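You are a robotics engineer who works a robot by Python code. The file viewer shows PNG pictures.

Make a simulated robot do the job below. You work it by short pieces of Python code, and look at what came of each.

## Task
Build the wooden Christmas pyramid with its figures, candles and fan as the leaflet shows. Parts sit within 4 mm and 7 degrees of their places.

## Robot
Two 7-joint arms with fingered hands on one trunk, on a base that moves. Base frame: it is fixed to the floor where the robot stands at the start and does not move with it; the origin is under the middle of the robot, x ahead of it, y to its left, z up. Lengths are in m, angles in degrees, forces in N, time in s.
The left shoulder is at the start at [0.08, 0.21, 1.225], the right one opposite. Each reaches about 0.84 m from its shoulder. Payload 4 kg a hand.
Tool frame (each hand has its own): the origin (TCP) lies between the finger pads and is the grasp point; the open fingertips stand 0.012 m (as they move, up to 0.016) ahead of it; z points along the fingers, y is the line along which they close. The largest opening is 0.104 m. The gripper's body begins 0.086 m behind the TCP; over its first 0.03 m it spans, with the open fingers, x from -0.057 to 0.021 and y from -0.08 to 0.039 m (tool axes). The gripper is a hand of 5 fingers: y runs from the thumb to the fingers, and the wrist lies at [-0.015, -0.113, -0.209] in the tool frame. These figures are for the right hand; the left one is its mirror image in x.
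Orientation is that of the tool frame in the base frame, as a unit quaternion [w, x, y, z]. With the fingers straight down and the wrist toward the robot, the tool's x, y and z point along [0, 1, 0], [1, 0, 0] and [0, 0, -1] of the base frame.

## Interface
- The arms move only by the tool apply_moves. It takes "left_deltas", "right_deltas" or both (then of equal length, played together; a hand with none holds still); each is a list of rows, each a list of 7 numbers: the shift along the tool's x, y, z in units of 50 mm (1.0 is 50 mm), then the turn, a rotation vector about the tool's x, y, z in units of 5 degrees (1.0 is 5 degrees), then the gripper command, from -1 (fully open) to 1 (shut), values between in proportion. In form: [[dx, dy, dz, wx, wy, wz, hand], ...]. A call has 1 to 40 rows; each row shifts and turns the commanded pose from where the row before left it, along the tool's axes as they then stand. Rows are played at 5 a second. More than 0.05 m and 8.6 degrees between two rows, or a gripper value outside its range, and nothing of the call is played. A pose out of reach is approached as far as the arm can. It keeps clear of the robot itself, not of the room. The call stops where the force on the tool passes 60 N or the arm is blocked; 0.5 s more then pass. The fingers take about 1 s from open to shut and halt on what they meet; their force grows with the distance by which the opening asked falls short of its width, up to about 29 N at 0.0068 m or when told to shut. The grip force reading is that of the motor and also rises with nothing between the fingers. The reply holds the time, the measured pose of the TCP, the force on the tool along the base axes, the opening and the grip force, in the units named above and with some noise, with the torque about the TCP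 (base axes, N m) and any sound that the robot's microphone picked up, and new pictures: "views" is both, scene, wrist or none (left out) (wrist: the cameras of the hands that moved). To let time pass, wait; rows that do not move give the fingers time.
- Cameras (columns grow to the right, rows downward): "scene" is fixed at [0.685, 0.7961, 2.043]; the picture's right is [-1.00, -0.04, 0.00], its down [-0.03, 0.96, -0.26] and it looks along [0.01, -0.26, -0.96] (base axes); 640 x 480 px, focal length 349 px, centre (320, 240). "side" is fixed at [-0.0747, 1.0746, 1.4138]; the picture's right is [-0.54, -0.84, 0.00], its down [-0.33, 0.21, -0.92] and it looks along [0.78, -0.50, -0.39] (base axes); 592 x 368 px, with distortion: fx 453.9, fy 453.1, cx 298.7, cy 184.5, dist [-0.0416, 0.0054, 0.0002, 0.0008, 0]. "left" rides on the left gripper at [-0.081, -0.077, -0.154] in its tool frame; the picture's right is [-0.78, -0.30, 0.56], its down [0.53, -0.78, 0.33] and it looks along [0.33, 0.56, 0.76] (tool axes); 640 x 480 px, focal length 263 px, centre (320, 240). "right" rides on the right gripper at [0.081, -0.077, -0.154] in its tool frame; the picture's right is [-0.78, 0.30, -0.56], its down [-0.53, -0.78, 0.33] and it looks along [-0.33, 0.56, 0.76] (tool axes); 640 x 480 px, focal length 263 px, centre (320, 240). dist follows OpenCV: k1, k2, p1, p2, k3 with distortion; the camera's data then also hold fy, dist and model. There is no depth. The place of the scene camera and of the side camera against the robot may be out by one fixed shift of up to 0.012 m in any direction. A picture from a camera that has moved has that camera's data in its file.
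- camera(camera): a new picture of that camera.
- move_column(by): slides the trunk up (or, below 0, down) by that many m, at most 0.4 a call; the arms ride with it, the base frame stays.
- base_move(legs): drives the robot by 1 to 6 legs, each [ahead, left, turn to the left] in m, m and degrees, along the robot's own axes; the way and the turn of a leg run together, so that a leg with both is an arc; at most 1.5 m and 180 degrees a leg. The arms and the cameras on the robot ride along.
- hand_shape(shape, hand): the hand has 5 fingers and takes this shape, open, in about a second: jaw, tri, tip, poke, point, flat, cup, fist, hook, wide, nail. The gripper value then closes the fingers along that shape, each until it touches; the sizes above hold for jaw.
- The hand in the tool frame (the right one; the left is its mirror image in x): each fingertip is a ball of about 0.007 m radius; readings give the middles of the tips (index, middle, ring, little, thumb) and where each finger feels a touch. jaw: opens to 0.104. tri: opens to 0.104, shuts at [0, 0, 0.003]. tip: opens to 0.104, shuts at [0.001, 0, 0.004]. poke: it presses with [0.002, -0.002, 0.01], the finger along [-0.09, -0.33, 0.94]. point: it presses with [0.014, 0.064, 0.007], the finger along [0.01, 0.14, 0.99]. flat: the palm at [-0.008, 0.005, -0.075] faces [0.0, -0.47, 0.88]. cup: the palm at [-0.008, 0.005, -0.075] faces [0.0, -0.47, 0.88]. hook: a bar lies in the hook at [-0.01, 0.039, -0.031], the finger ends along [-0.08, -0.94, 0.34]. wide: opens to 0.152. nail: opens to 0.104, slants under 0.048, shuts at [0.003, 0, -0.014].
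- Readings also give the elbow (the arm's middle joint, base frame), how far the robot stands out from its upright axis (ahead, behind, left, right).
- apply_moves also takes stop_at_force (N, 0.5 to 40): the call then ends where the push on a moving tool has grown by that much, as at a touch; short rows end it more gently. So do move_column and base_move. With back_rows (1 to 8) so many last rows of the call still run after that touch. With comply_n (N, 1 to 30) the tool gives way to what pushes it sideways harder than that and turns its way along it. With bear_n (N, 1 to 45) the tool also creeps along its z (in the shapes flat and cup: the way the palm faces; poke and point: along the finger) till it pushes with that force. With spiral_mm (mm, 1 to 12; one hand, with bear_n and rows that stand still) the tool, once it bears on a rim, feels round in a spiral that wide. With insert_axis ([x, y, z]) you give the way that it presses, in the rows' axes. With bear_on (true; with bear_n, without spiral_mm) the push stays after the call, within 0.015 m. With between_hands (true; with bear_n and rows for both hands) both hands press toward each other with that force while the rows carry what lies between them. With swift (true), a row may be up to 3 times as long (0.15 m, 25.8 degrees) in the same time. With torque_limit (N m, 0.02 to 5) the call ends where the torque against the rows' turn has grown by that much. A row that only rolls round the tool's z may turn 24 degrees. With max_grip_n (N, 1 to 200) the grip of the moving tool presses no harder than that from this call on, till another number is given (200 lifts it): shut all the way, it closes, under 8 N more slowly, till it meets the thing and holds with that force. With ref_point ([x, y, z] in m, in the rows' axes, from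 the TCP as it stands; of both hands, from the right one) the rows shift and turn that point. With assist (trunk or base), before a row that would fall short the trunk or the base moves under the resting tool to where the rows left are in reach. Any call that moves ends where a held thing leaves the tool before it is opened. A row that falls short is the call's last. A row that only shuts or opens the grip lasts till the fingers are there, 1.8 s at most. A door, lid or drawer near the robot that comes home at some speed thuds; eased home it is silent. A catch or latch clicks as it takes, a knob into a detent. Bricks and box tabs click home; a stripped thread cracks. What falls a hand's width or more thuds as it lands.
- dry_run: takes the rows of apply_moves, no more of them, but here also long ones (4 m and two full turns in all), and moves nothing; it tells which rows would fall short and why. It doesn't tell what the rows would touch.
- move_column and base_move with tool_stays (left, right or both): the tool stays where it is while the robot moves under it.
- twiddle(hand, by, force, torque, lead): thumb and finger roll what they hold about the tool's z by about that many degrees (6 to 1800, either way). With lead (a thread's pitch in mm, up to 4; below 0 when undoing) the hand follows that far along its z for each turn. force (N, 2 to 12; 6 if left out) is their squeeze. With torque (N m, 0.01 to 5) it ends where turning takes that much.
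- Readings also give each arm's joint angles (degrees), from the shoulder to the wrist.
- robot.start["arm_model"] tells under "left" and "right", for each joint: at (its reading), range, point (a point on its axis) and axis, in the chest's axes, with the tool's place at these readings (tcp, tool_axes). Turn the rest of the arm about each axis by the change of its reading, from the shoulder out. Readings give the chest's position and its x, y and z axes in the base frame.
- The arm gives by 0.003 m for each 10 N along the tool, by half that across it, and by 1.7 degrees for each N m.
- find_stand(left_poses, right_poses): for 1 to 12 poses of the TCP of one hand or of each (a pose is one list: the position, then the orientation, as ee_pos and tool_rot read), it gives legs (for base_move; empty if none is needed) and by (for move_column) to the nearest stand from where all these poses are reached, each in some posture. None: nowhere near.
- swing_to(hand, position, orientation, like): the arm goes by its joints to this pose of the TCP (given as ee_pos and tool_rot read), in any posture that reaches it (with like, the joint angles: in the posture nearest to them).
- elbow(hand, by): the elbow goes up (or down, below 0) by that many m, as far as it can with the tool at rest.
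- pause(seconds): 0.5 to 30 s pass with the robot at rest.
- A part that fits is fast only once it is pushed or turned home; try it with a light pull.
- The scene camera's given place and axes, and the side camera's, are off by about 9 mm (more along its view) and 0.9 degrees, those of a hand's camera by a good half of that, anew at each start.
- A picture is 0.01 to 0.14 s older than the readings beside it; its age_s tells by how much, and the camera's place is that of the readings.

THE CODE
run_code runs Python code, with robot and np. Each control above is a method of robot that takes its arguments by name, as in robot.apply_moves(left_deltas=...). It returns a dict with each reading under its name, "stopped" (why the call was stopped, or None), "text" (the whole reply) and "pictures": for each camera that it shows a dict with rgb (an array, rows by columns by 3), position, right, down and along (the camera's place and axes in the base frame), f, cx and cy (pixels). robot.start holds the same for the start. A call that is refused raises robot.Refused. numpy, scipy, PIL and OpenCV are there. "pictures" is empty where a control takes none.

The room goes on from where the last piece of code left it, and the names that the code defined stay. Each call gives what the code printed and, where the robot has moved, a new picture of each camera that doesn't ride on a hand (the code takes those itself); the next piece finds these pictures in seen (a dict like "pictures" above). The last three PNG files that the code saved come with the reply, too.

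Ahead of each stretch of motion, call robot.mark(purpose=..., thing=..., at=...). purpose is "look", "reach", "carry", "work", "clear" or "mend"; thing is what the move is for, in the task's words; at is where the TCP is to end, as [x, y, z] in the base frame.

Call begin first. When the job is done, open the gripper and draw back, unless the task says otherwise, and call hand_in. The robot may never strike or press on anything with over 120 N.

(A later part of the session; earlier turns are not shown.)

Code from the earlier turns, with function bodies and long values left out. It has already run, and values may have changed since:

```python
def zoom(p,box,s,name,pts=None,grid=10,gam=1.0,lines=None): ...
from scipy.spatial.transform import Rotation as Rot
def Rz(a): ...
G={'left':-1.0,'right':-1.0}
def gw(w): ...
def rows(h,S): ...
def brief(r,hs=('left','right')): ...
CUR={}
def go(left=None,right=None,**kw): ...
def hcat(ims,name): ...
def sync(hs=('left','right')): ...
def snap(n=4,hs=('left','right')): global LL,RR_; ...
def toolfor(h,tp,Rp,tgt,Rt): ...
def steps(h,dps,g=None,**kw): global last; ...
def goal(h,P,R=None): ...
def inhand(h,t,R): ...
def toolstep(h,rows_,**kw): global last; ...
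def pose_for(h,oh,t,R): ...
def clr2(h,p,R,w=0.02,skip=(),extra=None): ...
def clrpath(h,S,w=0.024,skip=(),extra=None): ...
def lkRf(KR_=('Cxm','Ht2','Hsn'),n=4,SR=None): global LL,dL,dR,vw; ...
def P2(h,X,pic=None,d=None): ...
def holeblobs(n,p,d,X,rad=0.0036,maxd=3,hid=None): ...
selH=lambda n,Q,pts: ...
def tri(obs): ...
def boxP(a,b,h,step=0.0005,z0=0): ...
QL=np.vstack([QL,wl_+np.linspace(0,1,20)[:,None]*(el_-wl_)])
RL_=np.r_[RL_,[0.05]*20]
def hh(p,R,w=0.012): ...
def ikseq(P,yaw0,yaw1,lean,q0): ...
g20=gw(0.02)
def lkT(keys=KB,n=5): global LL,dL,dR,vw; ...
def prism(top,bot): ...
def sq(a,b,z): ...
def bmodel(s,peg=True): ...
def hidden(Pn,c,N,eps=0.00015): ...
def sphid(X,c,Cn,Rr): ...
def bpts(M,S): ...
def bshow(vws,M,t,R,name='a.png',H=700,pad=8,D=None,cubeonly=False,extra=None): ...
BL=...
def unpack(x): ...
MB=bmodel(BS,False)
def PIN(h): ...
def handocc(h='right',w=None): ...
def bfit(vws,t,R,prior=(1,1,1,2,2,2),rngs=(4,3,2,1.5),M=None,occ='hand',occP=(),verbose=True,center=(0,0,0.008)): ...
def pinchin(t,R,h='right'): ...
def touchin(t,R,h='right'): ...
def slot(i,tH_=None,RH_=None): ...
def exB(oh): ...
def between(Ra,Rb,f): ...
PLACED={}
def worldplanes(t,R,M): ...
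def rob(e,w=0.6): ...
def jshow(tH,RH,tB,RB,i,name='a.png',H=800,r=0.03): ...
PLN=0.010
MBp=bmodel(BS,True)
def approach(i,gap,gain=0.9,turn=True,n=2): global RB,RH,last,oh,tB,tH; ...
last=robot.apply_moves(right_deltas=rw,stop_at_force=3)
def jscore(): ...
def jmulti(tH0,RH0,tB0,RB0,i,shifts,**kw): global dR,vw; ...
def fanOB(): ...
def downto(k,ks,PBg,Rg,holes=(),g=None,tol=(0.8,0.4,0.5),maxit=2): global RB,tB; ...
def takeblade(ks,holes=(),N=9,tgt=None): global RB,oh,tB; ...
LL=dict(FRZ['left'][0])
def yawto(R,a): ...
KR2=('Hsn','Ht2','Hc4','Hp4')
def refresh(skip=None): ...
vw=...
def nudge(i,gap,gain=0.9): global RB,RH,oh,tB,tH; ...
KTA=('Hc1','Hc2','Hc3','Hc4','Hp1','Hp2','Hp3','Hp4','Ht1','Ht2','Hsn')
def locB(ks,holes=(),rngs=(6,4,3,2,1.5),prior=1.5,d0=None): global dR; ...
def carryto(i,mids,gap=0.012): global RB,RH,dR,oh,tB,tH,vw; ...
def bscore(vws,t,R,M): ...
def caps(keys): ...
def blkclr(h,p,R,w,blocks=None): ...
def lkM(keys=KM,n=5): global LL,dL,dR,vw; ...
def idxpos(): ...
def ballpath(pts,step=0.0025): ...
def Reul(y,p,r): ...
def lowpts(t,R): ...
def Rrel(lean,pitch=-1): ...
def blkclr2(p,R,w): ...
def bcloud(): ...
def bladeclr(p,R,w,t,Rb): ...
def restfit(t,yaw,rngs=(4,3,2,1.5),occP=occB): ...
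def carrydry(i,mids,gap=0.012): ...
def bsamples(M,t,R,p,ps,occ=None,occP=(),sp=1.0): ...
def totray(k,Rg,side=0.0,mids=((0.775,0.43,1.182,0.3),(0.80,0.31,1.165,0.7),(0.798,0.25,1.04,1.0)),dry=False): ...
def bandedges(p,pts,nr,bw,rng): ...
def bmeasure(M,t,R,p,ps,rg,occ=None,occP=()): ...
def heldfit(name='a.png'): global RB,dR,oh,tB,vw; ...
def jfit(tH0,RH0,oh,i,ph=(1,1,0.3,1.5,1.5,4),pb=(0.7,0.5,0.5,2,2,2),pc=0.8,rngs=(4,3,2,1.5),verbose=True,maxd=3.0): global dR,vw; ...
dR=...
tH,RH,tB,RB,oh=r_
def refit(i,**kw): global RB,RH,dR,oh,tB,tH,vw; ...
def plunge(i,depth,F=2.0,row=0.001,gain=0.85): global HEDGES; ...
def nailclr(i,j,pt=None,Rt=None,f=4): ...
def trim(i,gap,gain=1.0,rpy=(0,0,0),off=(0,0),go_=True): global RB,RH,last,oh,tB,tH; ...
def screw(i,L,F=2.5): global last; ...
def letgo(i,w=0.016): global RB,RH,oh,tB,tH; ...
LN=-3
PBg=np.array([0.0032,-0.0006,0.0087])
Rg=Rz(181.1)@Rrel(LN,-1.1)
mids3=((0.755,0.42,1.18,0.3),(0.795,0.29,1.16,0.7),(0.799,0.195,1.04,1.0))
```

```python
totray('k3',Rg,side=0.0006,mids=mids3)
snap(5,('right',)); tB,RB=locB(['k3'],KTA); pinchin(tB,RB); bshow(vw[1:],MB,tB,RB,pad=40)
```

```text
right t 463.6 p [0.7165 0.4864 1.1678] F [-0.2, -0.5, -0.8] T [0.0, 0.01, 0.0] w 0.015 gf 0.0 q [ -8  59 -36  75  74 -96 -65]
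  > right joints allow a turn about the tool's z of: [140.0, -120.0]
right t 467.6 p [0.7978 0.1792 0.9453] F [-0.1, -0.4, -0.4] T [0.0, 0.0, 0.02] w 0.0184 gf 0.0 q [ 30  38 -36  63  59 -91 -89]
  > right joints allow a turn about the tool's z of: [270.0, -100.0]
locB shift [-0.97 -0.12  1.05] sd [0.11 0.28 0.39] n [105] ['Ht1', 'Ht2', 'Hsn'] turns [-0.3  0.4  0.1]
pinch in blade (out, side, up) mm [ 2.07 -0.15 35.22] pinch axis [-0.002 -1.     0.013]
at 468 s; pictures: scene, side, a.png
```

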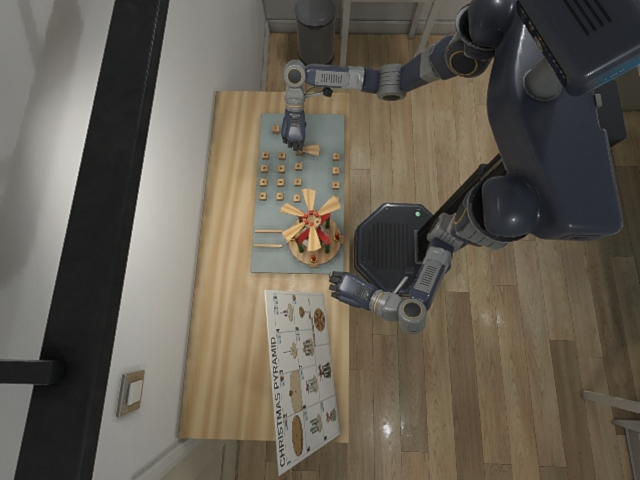

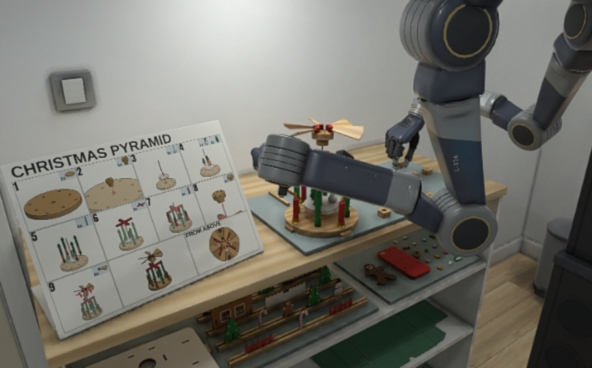

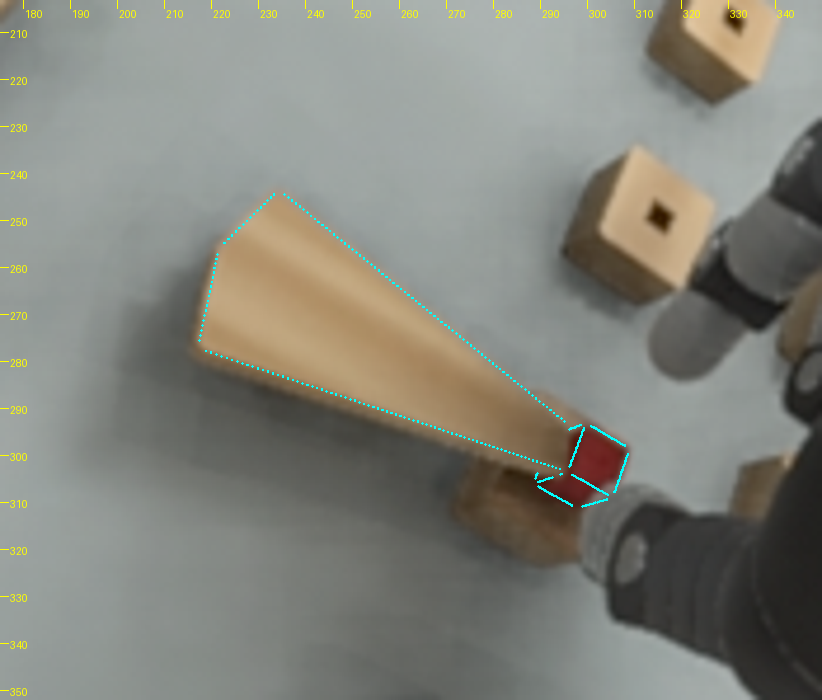

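```python
pg,_=goal('right',tB+RB@PBg,Rg); go(right=[(pg,Rg,g20)],v=0.014); sync()
d0=dR.copy(); snap(6,('right',)); tB,RB=locB(['k3'],KTA,rngs=(4,3,2,1.5),d0=d0); q=pinchin(tB,RB); print((PBg-q)*1000); bshow(vw[1:],MB,tB,RB,pad=20)
```

```text
right t 468.8 p [0.7991 0.1809 0.9195] F [-0.1, 0.2, 0.0] T [-0.01, -0.05, -0.01] w 0.0184 gf 0.0 q [ 29  37 -36  59  58 -88 -92]
  > right joints allow a turn about the tool's z of: [260.0, -90.0]
locB shift [-1.43 -0.9   0.25] sd [0.08 0.2  0.25] n [118] ['Ht1', 'Ht2', 'Hsn'] turns [-0.3  0.1  0.2]
pinch in blade (out, side, up) mm [ 2.66 -0.9   8.59] pinch axis [-0.001 -1.     0.014]
[0.5394 0.3045 0.1119]
at 469 s; pictures: scene, side, a.png
```

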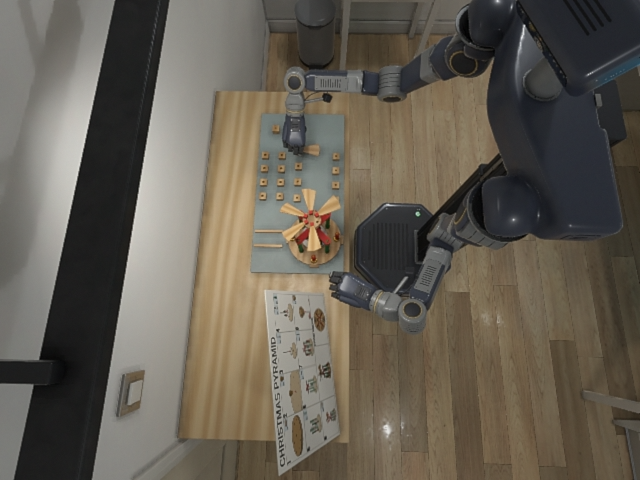

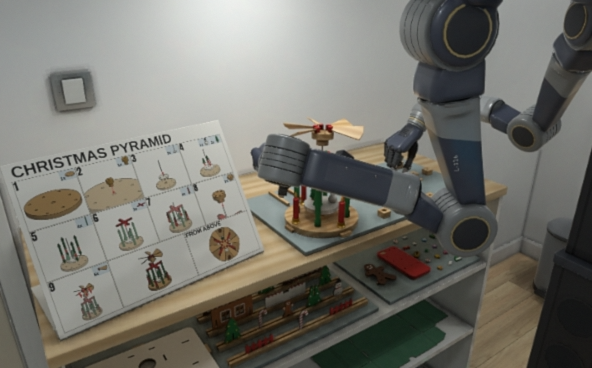

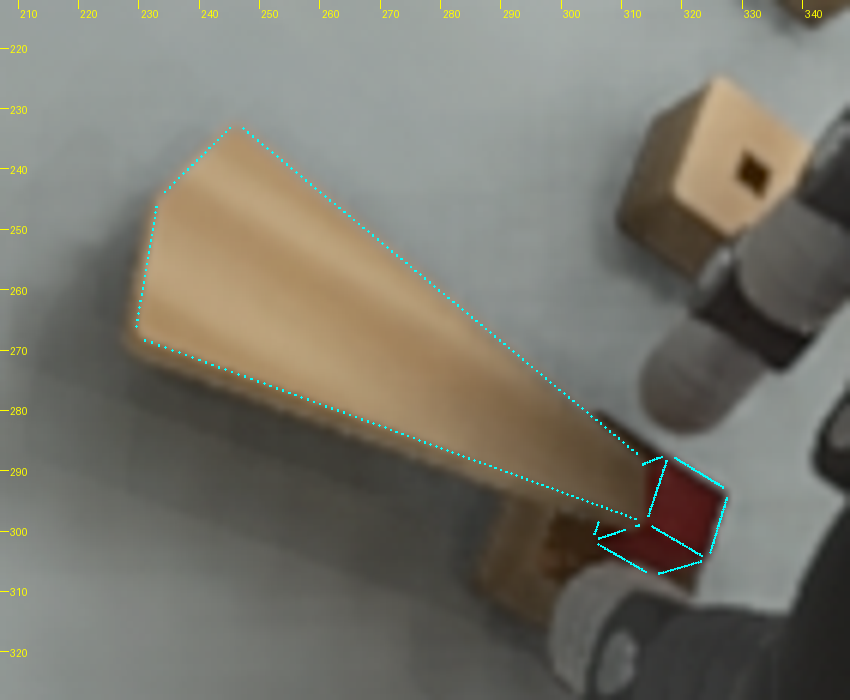

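```python
toolR=CUR['right'][1]
r=toolstep('right',[(toolR.T@(RB@np.array([0.0004,0.0001,0.0001])),G['right']),((0,0,0),1.0),((0,0,0),1.0)],max_grip_n=9)
d0=dR.copy(); snap(6,('right',)); _=locB(['k3'],KTA,rngs=(4,3,2,1.5),d0=d0)
tB,RB=bfit(vw[1:],*BL['k3'],prior=(0.3,0.4,0.2,3,2,2),rngs=(4,3,2,1.5),center=(0,0,-0.004)); pinchin(tB,RB); touchin(tB,RB); print(np.array(last['right_fingertips'])[[0,4]])
bshow(vw[1:],MB,tB,RB,pad=14,D=bfit.D,H=800)
```

```text
right t 470.5 p [0.7991 0.1812 0.9199] F [1.0, 0.2, -0.1] T [0.02, 0.02, 0.03] w 0.007 gf 9.0 q [ 29  37 -36  59  59 -88 -92]
  > left_mean force: [-0.07, -0.06, 0.36]
  > right_mean force: [0.56, 0.88, 0.44]
  > right_touch: [[0.0002, 0.0047, 0.005], -, -, -, [0.0002, -0.0063, 0.0033]]
  > right joints allow a turn about the tool's z of: [260.0, -90.0]
locB shift [-1.33 -1.07  0.53] sd [0.09 0.27 0.33] n [92] ['Ht1', 'Ht2', 'Hsn'] turns [ 0.7 -0.2  0.2]
blade t [0.8012 0.1794 0.908 ] yaw/pitch/roll [-177.84    1.97    1.48] dx [-0.03 -0.27  0.08  1.43 -0.62  1.06] sd [0.21 0.18 0.19 0.32 0.49 0.28] n [(15, 76, 0)]
pinch in blade (out, side, up) mm [ 2.7  -0.42  9.17] pinch axis [-0.016 -0.999  0.045]
touch in blade [[3.0, -5.5, 7.8], [3.2, 5.6, 9.0]]
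[[ 0.0004  0.0094  0.0045]
 [ 0.     -0.011   0.0014]]
at 470 s; pictures: scene, side, a.png
```

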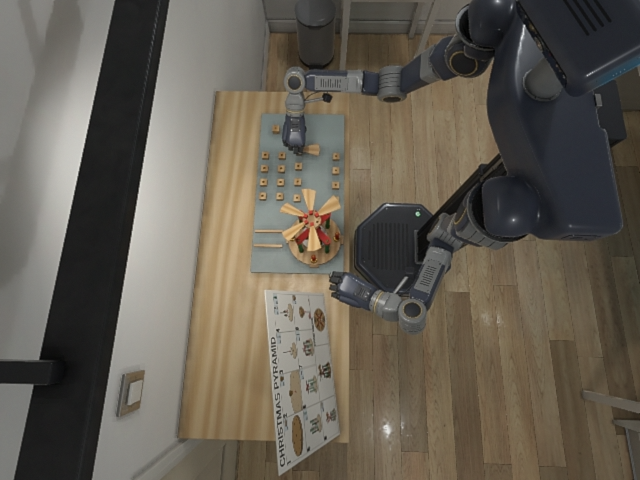

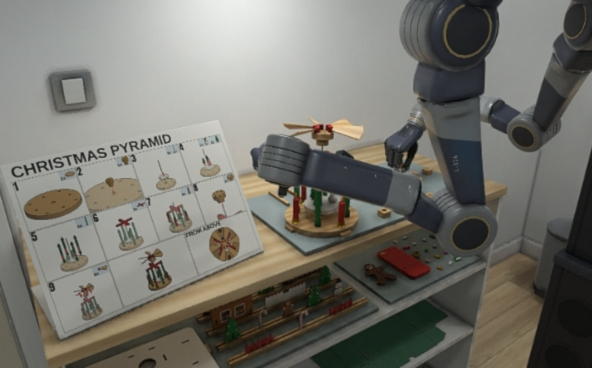

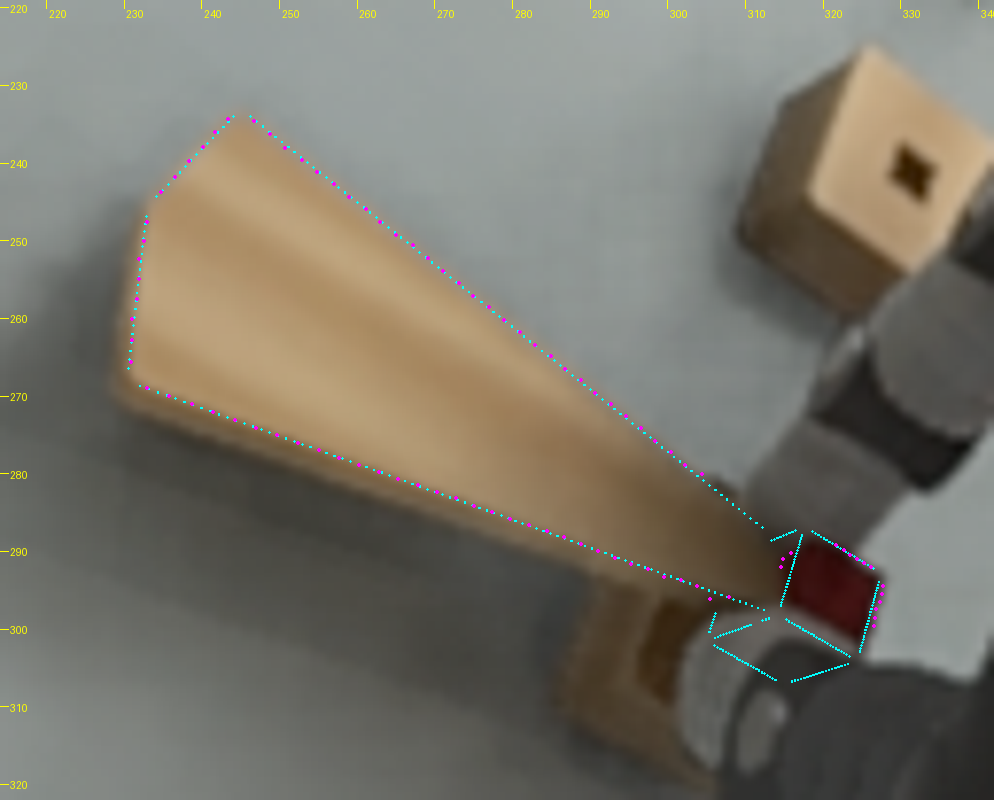

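```python
oh=inhand('right',tB,RB); sync(); p0,R0=CUR['right']
ts,Rs=slot(2); pP,RP=pose_for('right',oh,ts+Rs[:,2]*(PLN+0.012),Rs)
robot.mark(purpose='carry',thing='blade',at=pP.round(4).tolist())
r=go(right=[(p0+[0,0,0.028],R0,1)],v=0.012); sync()
heldfit()
mids=[((0.797,0.22,1.06),0.05),((0.785,0.29,1.175),0.35),((0.745,0.44,1.195),0.85)]
carrydry(2,mids,gap=0.014)
```

```text
right t 471.6 p [0.7981 0.182  0.9483] F [-1.1, -0.4, 0.6] T [0.02, -0.01, 0.0] w 0.007 gf 9.1 q [ 30  38 -35  63  59 -92 -89]
  > right_touch: [[0.0012, 0.0035, 0.0041], -, -, -, [0.0003, -0.0052, 0.0029]]
  > right joints allow a turn about the tool's z of: [270.0, -100.0]
blade t [0.8016 0.1813 0.9359] yaw/pitch/roll [-176.66    2.86    0.51] dx [ 0.    0.08  0.07 -1.02  0.79  1.28] sd [0.16 0.17 0.26 0.33 0.55 0.29] n [(14, 77, 0)]
pinch in blade (out, side, up) mm [ 2.67 -0.58  9.13] pinch axis [-0.039 -0.999  0.026]
touch in blade [[3.9, -4.4, 8.5], [3.4, 4.3, 9.5]]
[[ 0.0008  0.0086  0.0038]
 [ 0.     -0.011   0.0014]]
turn in hand [-1.   0.8  1.3]
19 rows; every row is in reach
right fingertips at the last pose, as now bent (base frame): [[0.717, 0.516, 1.147], [0.724, 0.498, 1.209], [0.738, 0.489, 1.215], [0.749, 0.483, 1.219], [0.711, 0.498, 1.148]]
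right [(183, 'bl4+0'), (167, 'bl4+0'), (153, 'bl4+0'), (143, 'bl4+0'), (135, 'bl4+1'), (126, 'bl4+1'), (118, 'bl4+1'), (112, 'bl4+1'), (107, 'bl4+0'), (92, 'bl4+0'), (74, 'bl4+0'), (59, 'bl3+1'), (45, 'bl3+1'), (40, 'bl4+1'), (42, 'bl4+1'), (38, 'bl4+1'), (31, 'bl3+1'), (19, 'bl3-1'), (10, 'bl1-1')]
hand-hand 0.11845259766783327 pose [0.7151 0.5098 1.1505] tool z [-0.03  0.07 -1.  ]
[0.798 0.186 0.96 ] [ 34.  41. -46.  65.  66. -89. -85.] 0.0 26
[0.797 0.214 1.042] [ 37.  51. -56.  74.  77. -88. -69.] 0.0 27
[0.791 0.254 1.116] [ 37.  62. -62.  81.  86. -84. -51.] 0.0 31
[0.781 0.306 1.177] [ 32.  72. -64.  86.  90. -80. -34.] 0.0 35
[0.759 0.388 1.188] [ 23.  76. -68.  89.  84. -73. -13.] 0.0 42
[0.733 0.468 1.187] [ 11.  78. -71.  89.  75. -69.   6.] 0.0 46
[0.715 0.51  1.151] [  5.  74. -74.  88.  67. -65.  14.] 0.0 50
[0.715 0.51  1.151] [  5.  74. -74.  88.  66. -66.  14.] 0.0 49
at 472 s; pictures: scene, side, a.png
```

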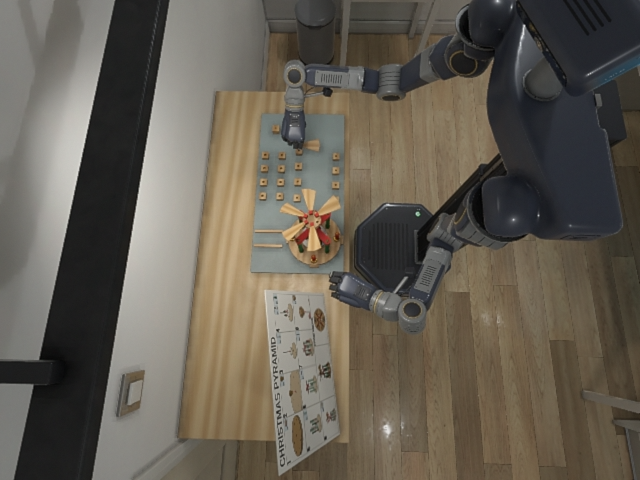

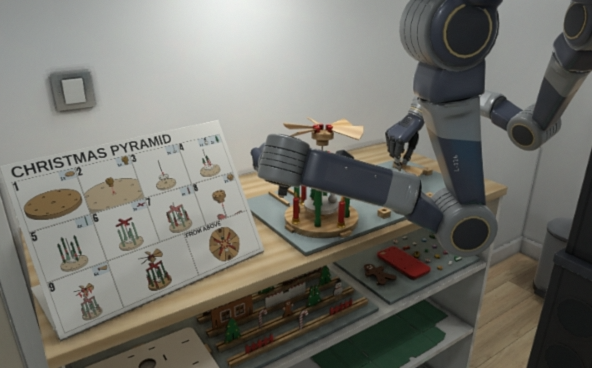

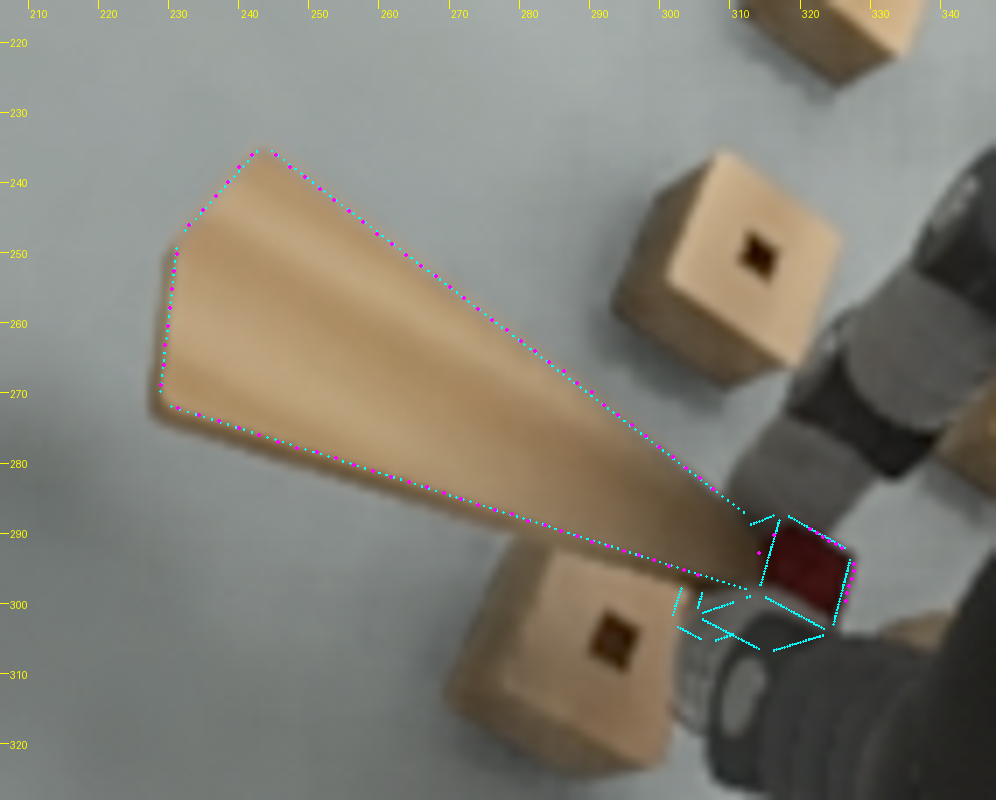

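```python
def carryto2(i,mids,gap,rpy):
    global dR
    ts,Rs=slot(i); Rt=Rs@Rot.from_rotvec(np.radians(rpy)).as_matrix(); pP,RP=pose_for('right',oh,ts+Rs[:,2]*gap+PLN*Rt[:,2],Rt); sync(); p0,R0=CUR['right']
    wp=[(np.array(p),between(R0,RP,f),1) for p,f in mids]+[(pP+Rs[:,2]*0.025,RP,1),(pP,RP,1)]
    S=go(right=wp,v=0.03,w=7.5,blend=0.02,dry=True)['right']; ex=exB(oh); clrpath('right',S,0.01,extra=ex,skip=('hub',)); m=min(hh(s[0],s[1]) for s in S)
    mv=min((np.linalg.norm((s[0]+ex[0]@s[1].T)[:,None]-QL[None],axis=2)-RL_[None]).min() for s in S); print('hand-hand',m,'vane-left',mv)
    assert m>0.025 and mv>0.025 and min(clr2('right',s[0],s[1],0.01,('hub',),ex)[0] for s in S[:-3])>0.015
    r=go(right=wp,v=0.03,w=7.5,blend=0.02); print(r['stopped']); sync()
    dR=np.zeros(6); lkRf(KR2,6); refit(i,ph=(1,1,0.3,2,2,3),pb=(0.5,0.5,0.5,2,2,2),pc=1.5,rngs=(5,4,3,2,1.5)); jshow(tH,RH,tB,RB,i,r=0.035); pinchin(tB,RB); touchin(tB,RB)
HEDGES=[]; HFORCE=[]
carryto2(2,mids,0.013,(0,6,0))
```

```text
19 rows; every row is in reach
right fingertips at the last pose, as now bent (base frame): [[0.716, 0.517, 1.146], [0.716, 0.502, 1.209], [0.729, 0.493, 1.216], [0.74, 0.487, 1.222], [0.709, 0.499, 1.147]]
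right [(183, 'bl4+0'), (166, 'bl4+0'), (153, 'bl4+0'), (143, 'bl4+0'), (134, 'bl4+1'), (126, 'bl4+1'), (118, 'bl4+1'), (112, 'bl4+1'), (106, 'bl4+0'), (90, 'bl4+0'), (71, 'bl4+0'), (55, 'bl3+1'), (41, 'bl3+1'), (40, 'bl3+1'), (42, 'bl4+1'), (37, 'bl4+1'), (30, 'bl3+1'), (18, 'bl3-1'), (9, 'bl1-1')]
hand-hand 0.11298361573167555 vane-left 0.08873223096565443
right t 476.4 p [0.7141 0.5108 1.1488] F [-0.2, 0.5, -0.1] T [-0.06, 0.0, 0.04] w 0.0063 gf 9.2 q [-11  52 -42  92  37 -87   0]
  > right_touch: [[0.0003, 0.0047, 0.0038], -, -, -, [0.0006, -0.0057, 0.0031]]
  > right joints allow a turn about the tool's z of: [160.0, -120.0]
None
right loc ['Hc4', 'Pmp', 'Pmm'] rms 0.4 sd tcp shift mm [-1.25 -1.14  1.78] rot [-0.01  0.    0.01]
hub [0.7316 0.5032 1.113 ] tilt [ 2.7 -2.5] yaw 37.6 | cam [-1.51  1.48 -0.92] | in hand [ 0.37  0.68  1.03  1.48  0.44 -2.69] holes [] seated {4: [0.1, -0.4, -0.1], 0: [0.1, -0.2, -0.2], 5: [-0.2, 0.1, 0.0], 1: [0.1, 0.1, 0.1], 3: [1.8, 0.1, 0.2]}
   blL:82 -0.06/0.17 blR:84 -0.11/0.14 s4L:31 0.05/0.14 s4R:53 -0.32/0.38 s0L:5 0.58/0.58 s0R:38 0.08/0.24 s5L:41 0.12/0.20 s1L:92 -0.21/0.30 s1R:47 -0.13/0.13 s3L:128 -0.41/0.45 s3R:108 -0.27/0.30 hubL:94 -0.04/0.11 hubR:39 -0.04/0.24 rim:10 0.25/0.44
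peg tip - hole (out, side, up) mm [ 1.89  1.49 14.2 ] turn (roll,pitch,yaw) [ 1.   6.8 -2.4] sd [0.29 0.28 0.2  0.35 0.49 0.6 ]
pinch in blade (out, side, up) mm [ 2.37 -1.29  8.13] pinch axis [ 0.008 -0.999  0.052]
touch in blade [[2.9, -6.3, 8.0], [3.1, 4.1, 8.1]]
at 476 s; pictures: scene, side, a.png
```

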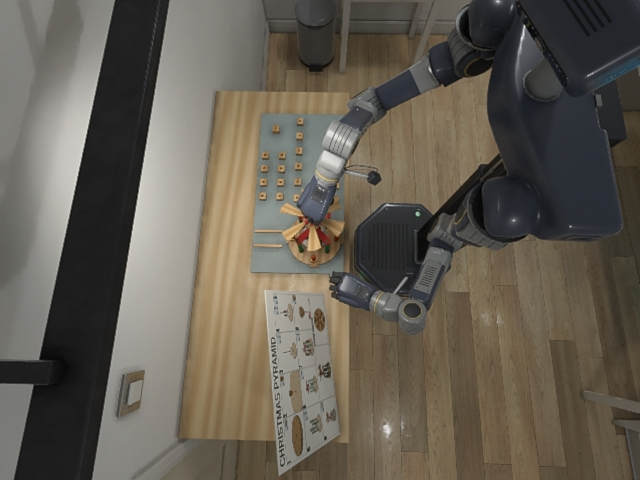

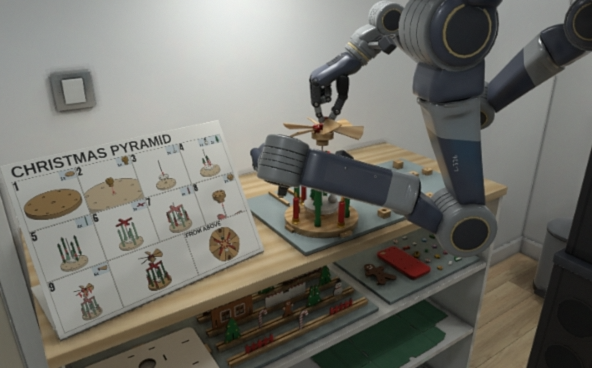

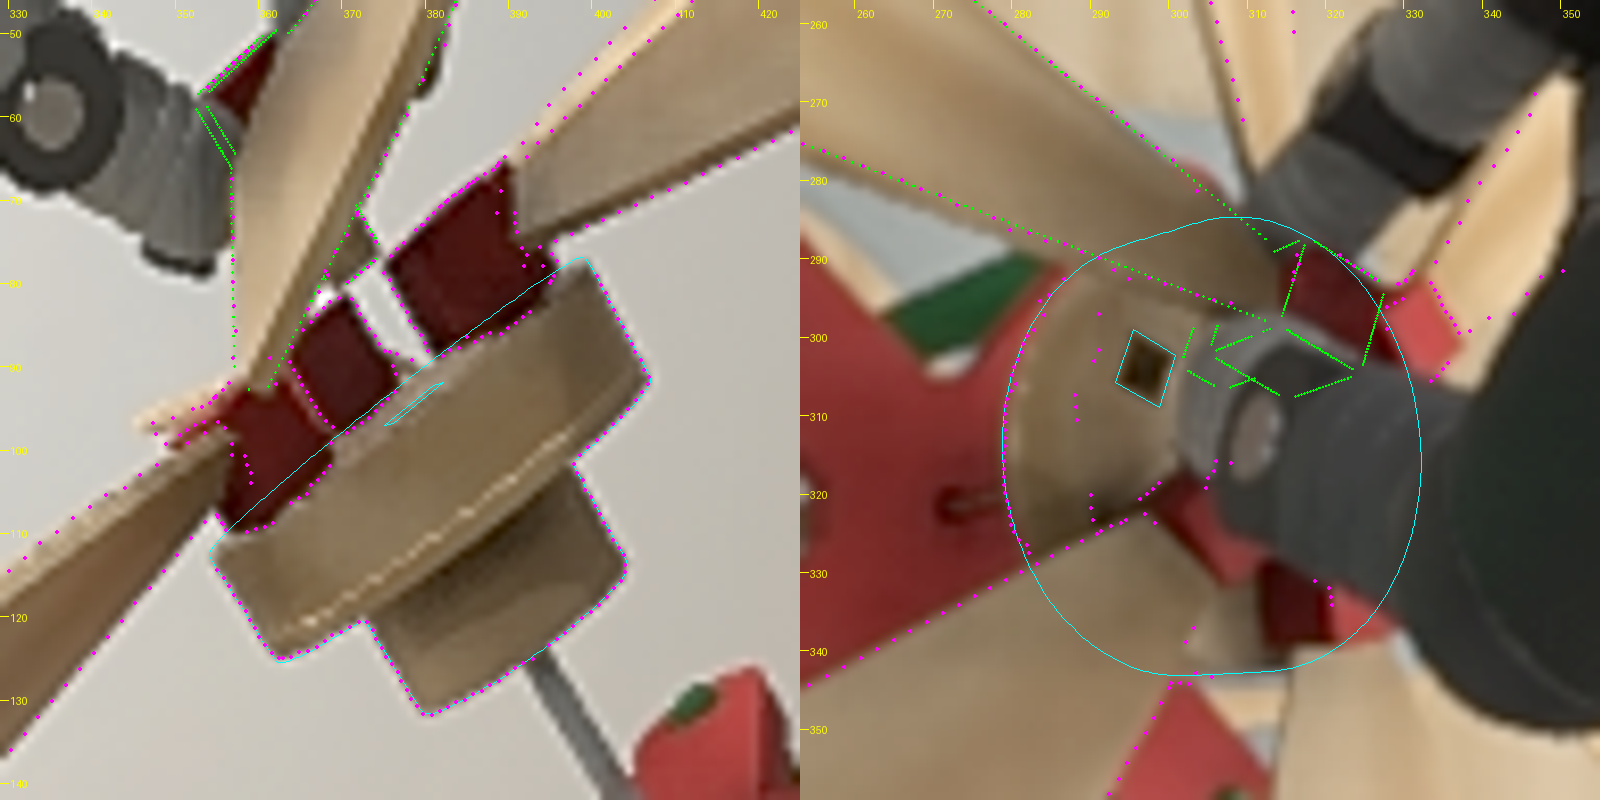

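```python
HEDGES=[(0,1,-1.8,1.8),(1,1,-1.8,1.8),(0,-1,-1.8,1.8),(1,-1,-1.8,1.8)]
refit(2,pb=(0.5,0.5,0.5,2,2,2)); pinchin(tB,RB); touchin(tB,RB); print(np.array(last['right_fingertips'])[[0,4]])
bshow(vw,MBp,tB,RB,pad=12,H=800,D=jfit.D,name='b.png')
for rpy in ((0,6,0),): p_,R_=trim(2,0.0,rpy=rpy,go_=False); print(nailclr(2,3,p_,R_),nailclr(2,1,p_,R_,f=0))
```

```text
hub [0.7314 0.5033 1.113 ] tilt [ 2.8 -2.5] yaw 37.7 | cam [ 0.07  0.22 -0.35] | in hand [0.12 0.18 0.37 0.06 0.   0.  ] holes [] seated {4: [0.1, -0.3, -0.1], 0: [0.1, -0.1, -0.2], 5: [-0.1, 0.1, -0.0], 1: [0.1, 0.1, 0.1], 3: [1.9, 0.0, 0.0]}
   blL:82 -0.03/0.17 blR:85 -0.10/0.14 s4L:31 0.05/0.19 s4R:54 -0.25/0.37 s0L:6 0.64/0.64 s0R:38 0.07/0.24 s5L:41 0.12/0.18 s1L:91 -0.23/0.26 s1R:47 -0.13/0.13 s3L:130 -0.32/0.38 s3R:106 -0.25/0.27 hubL:96 -0.03/0.10 hubR:40 -0.02/0.21 rim:9 0.13/0.38 h0:6 0.27/0.27 h1:6 0.25/0.25 h2:6 0.36/0.36 h3:6 0.25/0.25
peg tip - hole (out, side, up) mm [ 1.85  1.5  14.2 ] turn (roll,pitch,yaw) [ 1.   6.9 -2.4] sd [0.24 0.19 0.18 0.33 0.43 0.43]
pinch in blade (out, side, up) mm [ 2.25 -1.47  7.76] pinch axis [ 0.008 -0.999  0.053]
touch in blade [[2.8, -6.5, 7.6], [3.0, 3.9, 7.8]]
[[ 0.0018  0.0083  0.0039]
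 [ 0.0007 -0.0119  0.0018]]
[[2.1, -7.5, 9.2], [6.4, -14.7, 8.8]] [[3.6, 8.6, 8.2], [7.7, 15.9, 7.6]]
at 476 s; pictures: a.png, b.png
```

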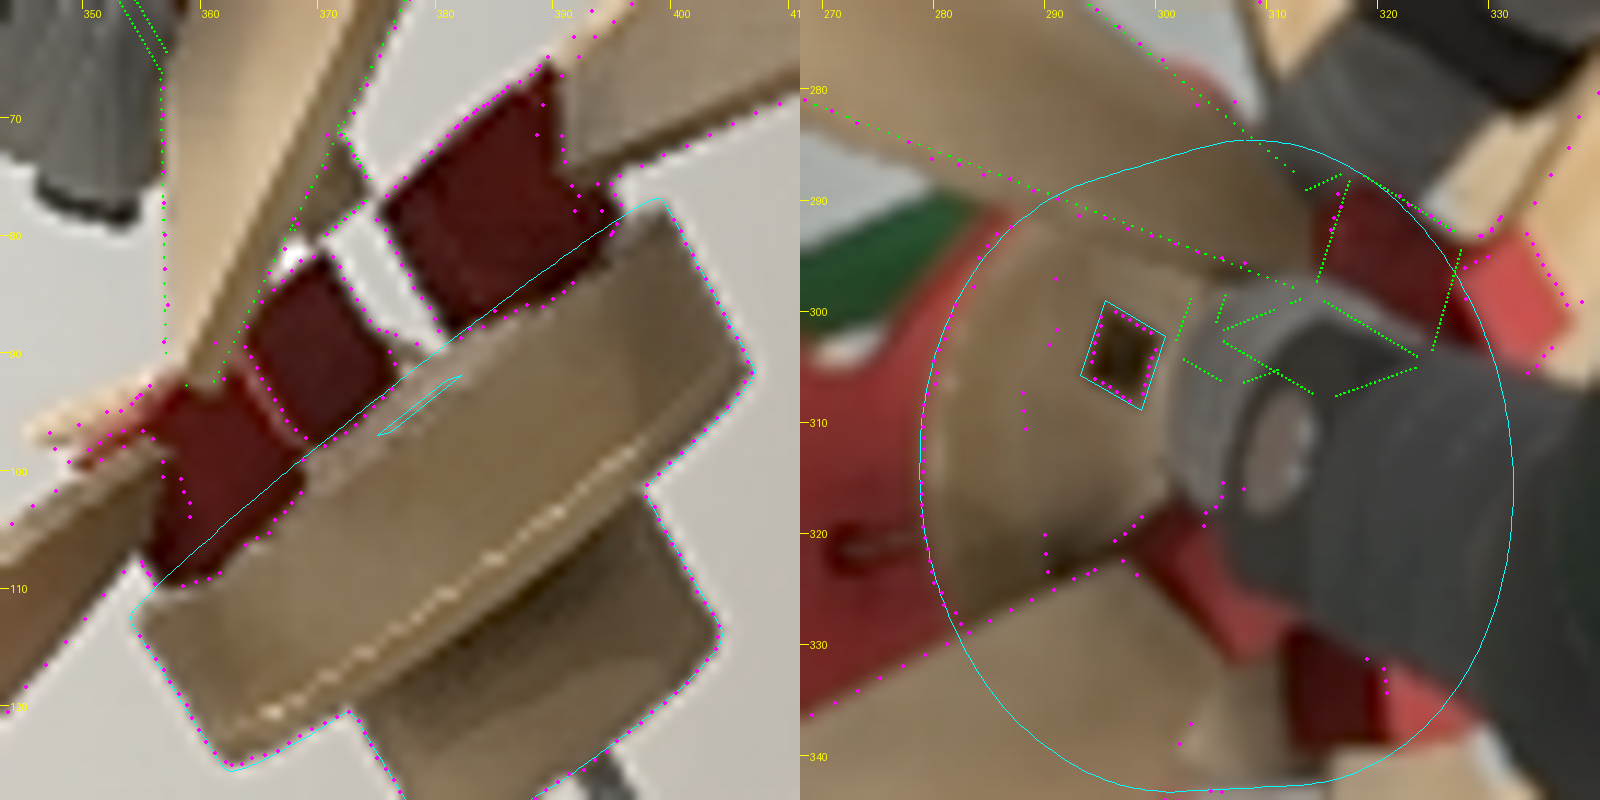

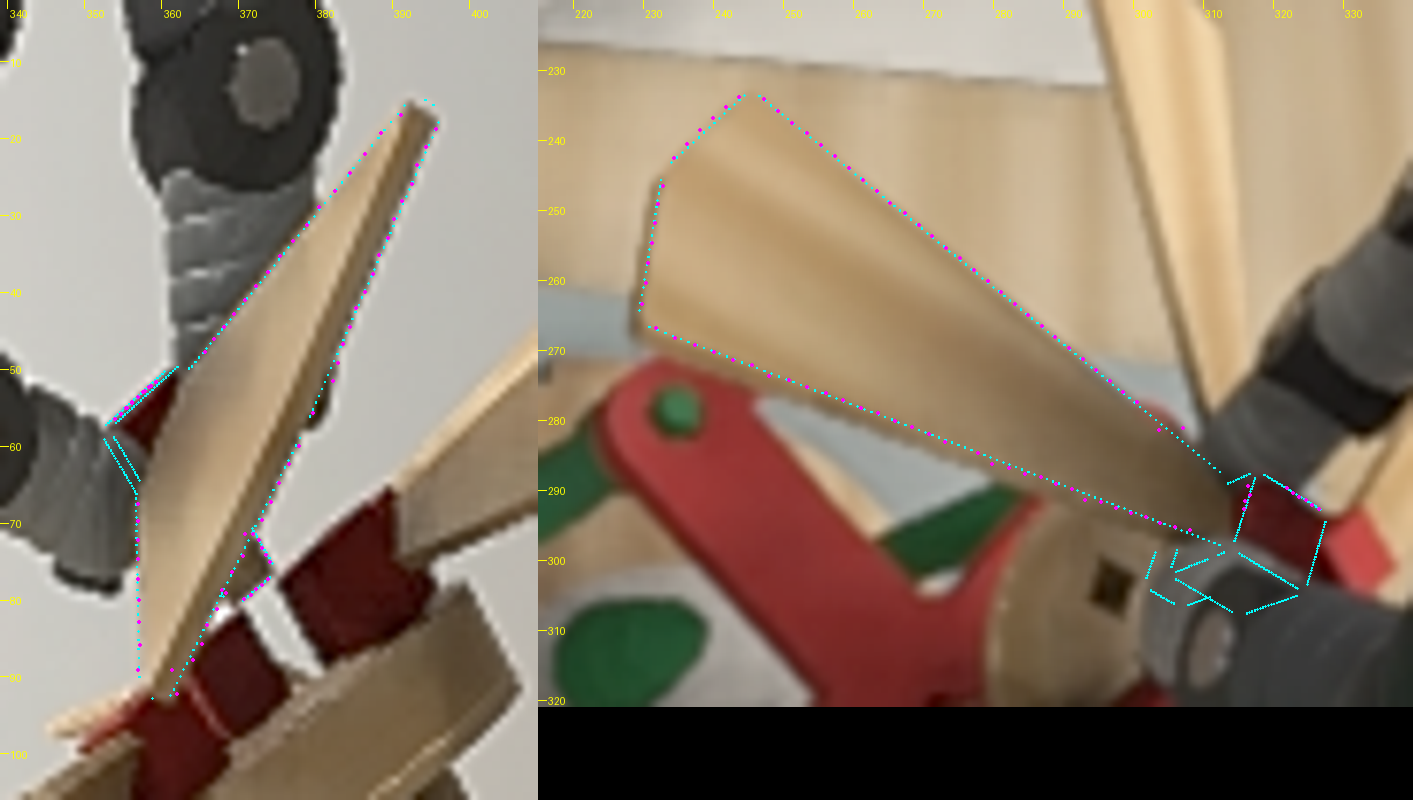

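```python
HSZ=0.00275
def trim2(i,gap,rpy,off):
    global last
    ts,Rs=slot(i); sync(); Rt=Rs@Rot.from_rotvec(np.radians(rpy)).as_matrix(); p,R=toolfor('right',tB,RB,ts+Rs@np.r_[off,gap]+PLN*Rt[:,2],Rt); p0,R0=CUR['right']
    d=p-p0; dz=Rs[:,2]*(d@Rs[:,2]); S=[(p0+(d-dz)*0.8+dz*0.5,between(R0,R,0.7),1),(p,R,1)]
    last=robot.apply_moves(right_deltas=rows('right',S)); sync(); brief(last,['right'])
    lkRf(KR2,8); refit(i,pb=(0.2,0.2,0.2,0.7,0.7,1))
HEDGES=[(0,1,-1.8,1.8)]
trim2(2,0.0026,(1,9,-1.5),(-0.0003,0)); print(nailclr(2,3),nailclr(2,1,f=0))
a=zoom(RR_,(288,288,312,312),36,None,gam=0.45); b=zoom(LL,(362,74,390,102),31,None,gam=0.45); hcat([b,a],'b.png')
```

```text
right t 477.1 p [0.7153 0.511  1.1375] F [0.0, -0.2, 0.3] T [0.01, -0.02, 0.04] w 0.0062 gf 9.5 q [-11  50 -43  92  36 -85  -2]
  > right_touch: [[0.0006, 0.0046, 0.0035], -, -, -, [0.0006, -0.0055, 0.0026]]
  > right joints allow a turn about the tool's z of: [80.0, -120.0]
right loc ['Hc4', 'Pmp', 'Pmm'] rms 0.4 sd tcp shift mm [-1.49 -0.28  1.71] rot [-0. -0.  0.]
hub [0.7316 0.5033 1.1131] tilt [ 2.5 -2.4] yaw 37.2 | cam [-1.77  1.94 -0.33] | in hand [ 0.   -0.05 -0.03  0.32 -1.58  2.07] holes [] seated {4: [-0.1, 0.0, 0.4], 0: [-0.1, 0.1, -0.3], 5: [0.0, -0.0, -0.1], 1: [0.2, 0.2, -0.0], 3: [2.0, -0.0, 0.3]}
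   blL:63 0.22/0.27 blR:80 -0.03/0.11 s4L:9 -0.07/0.82 s4R:44 0.08/0.18 s0L:18 0.48/0.55 s0R:47 -0.08/0.31 s5L:4 0.64/0.64 s1L:92 -0.12/0.27 s1R:50 -0.00/0.12 s3L:93 -0.25/0.29 s3R:104 -0.44/0.44 hubL:96 -0.08/0.12 hubR:32 0.18/0.21 rim:17 0.25/0.25 h0:6 -0.06/0.12
peg tip - hole (out, side, up) mm [1.1  0.38 3.81] turn (roll,pitch,yaw) [1.6 6.8 0.9] sd [0.2  0.29 0.22 0.36 0.43 0.61]
[[1.5, -7.5, 13.7], [5.6, -14.8, 13.0]] [[3.5, 9.4, 11.9], [7.8, 16.5, 10.9]]
at 477 s; pictures: scene, side, a.png, b.png
```

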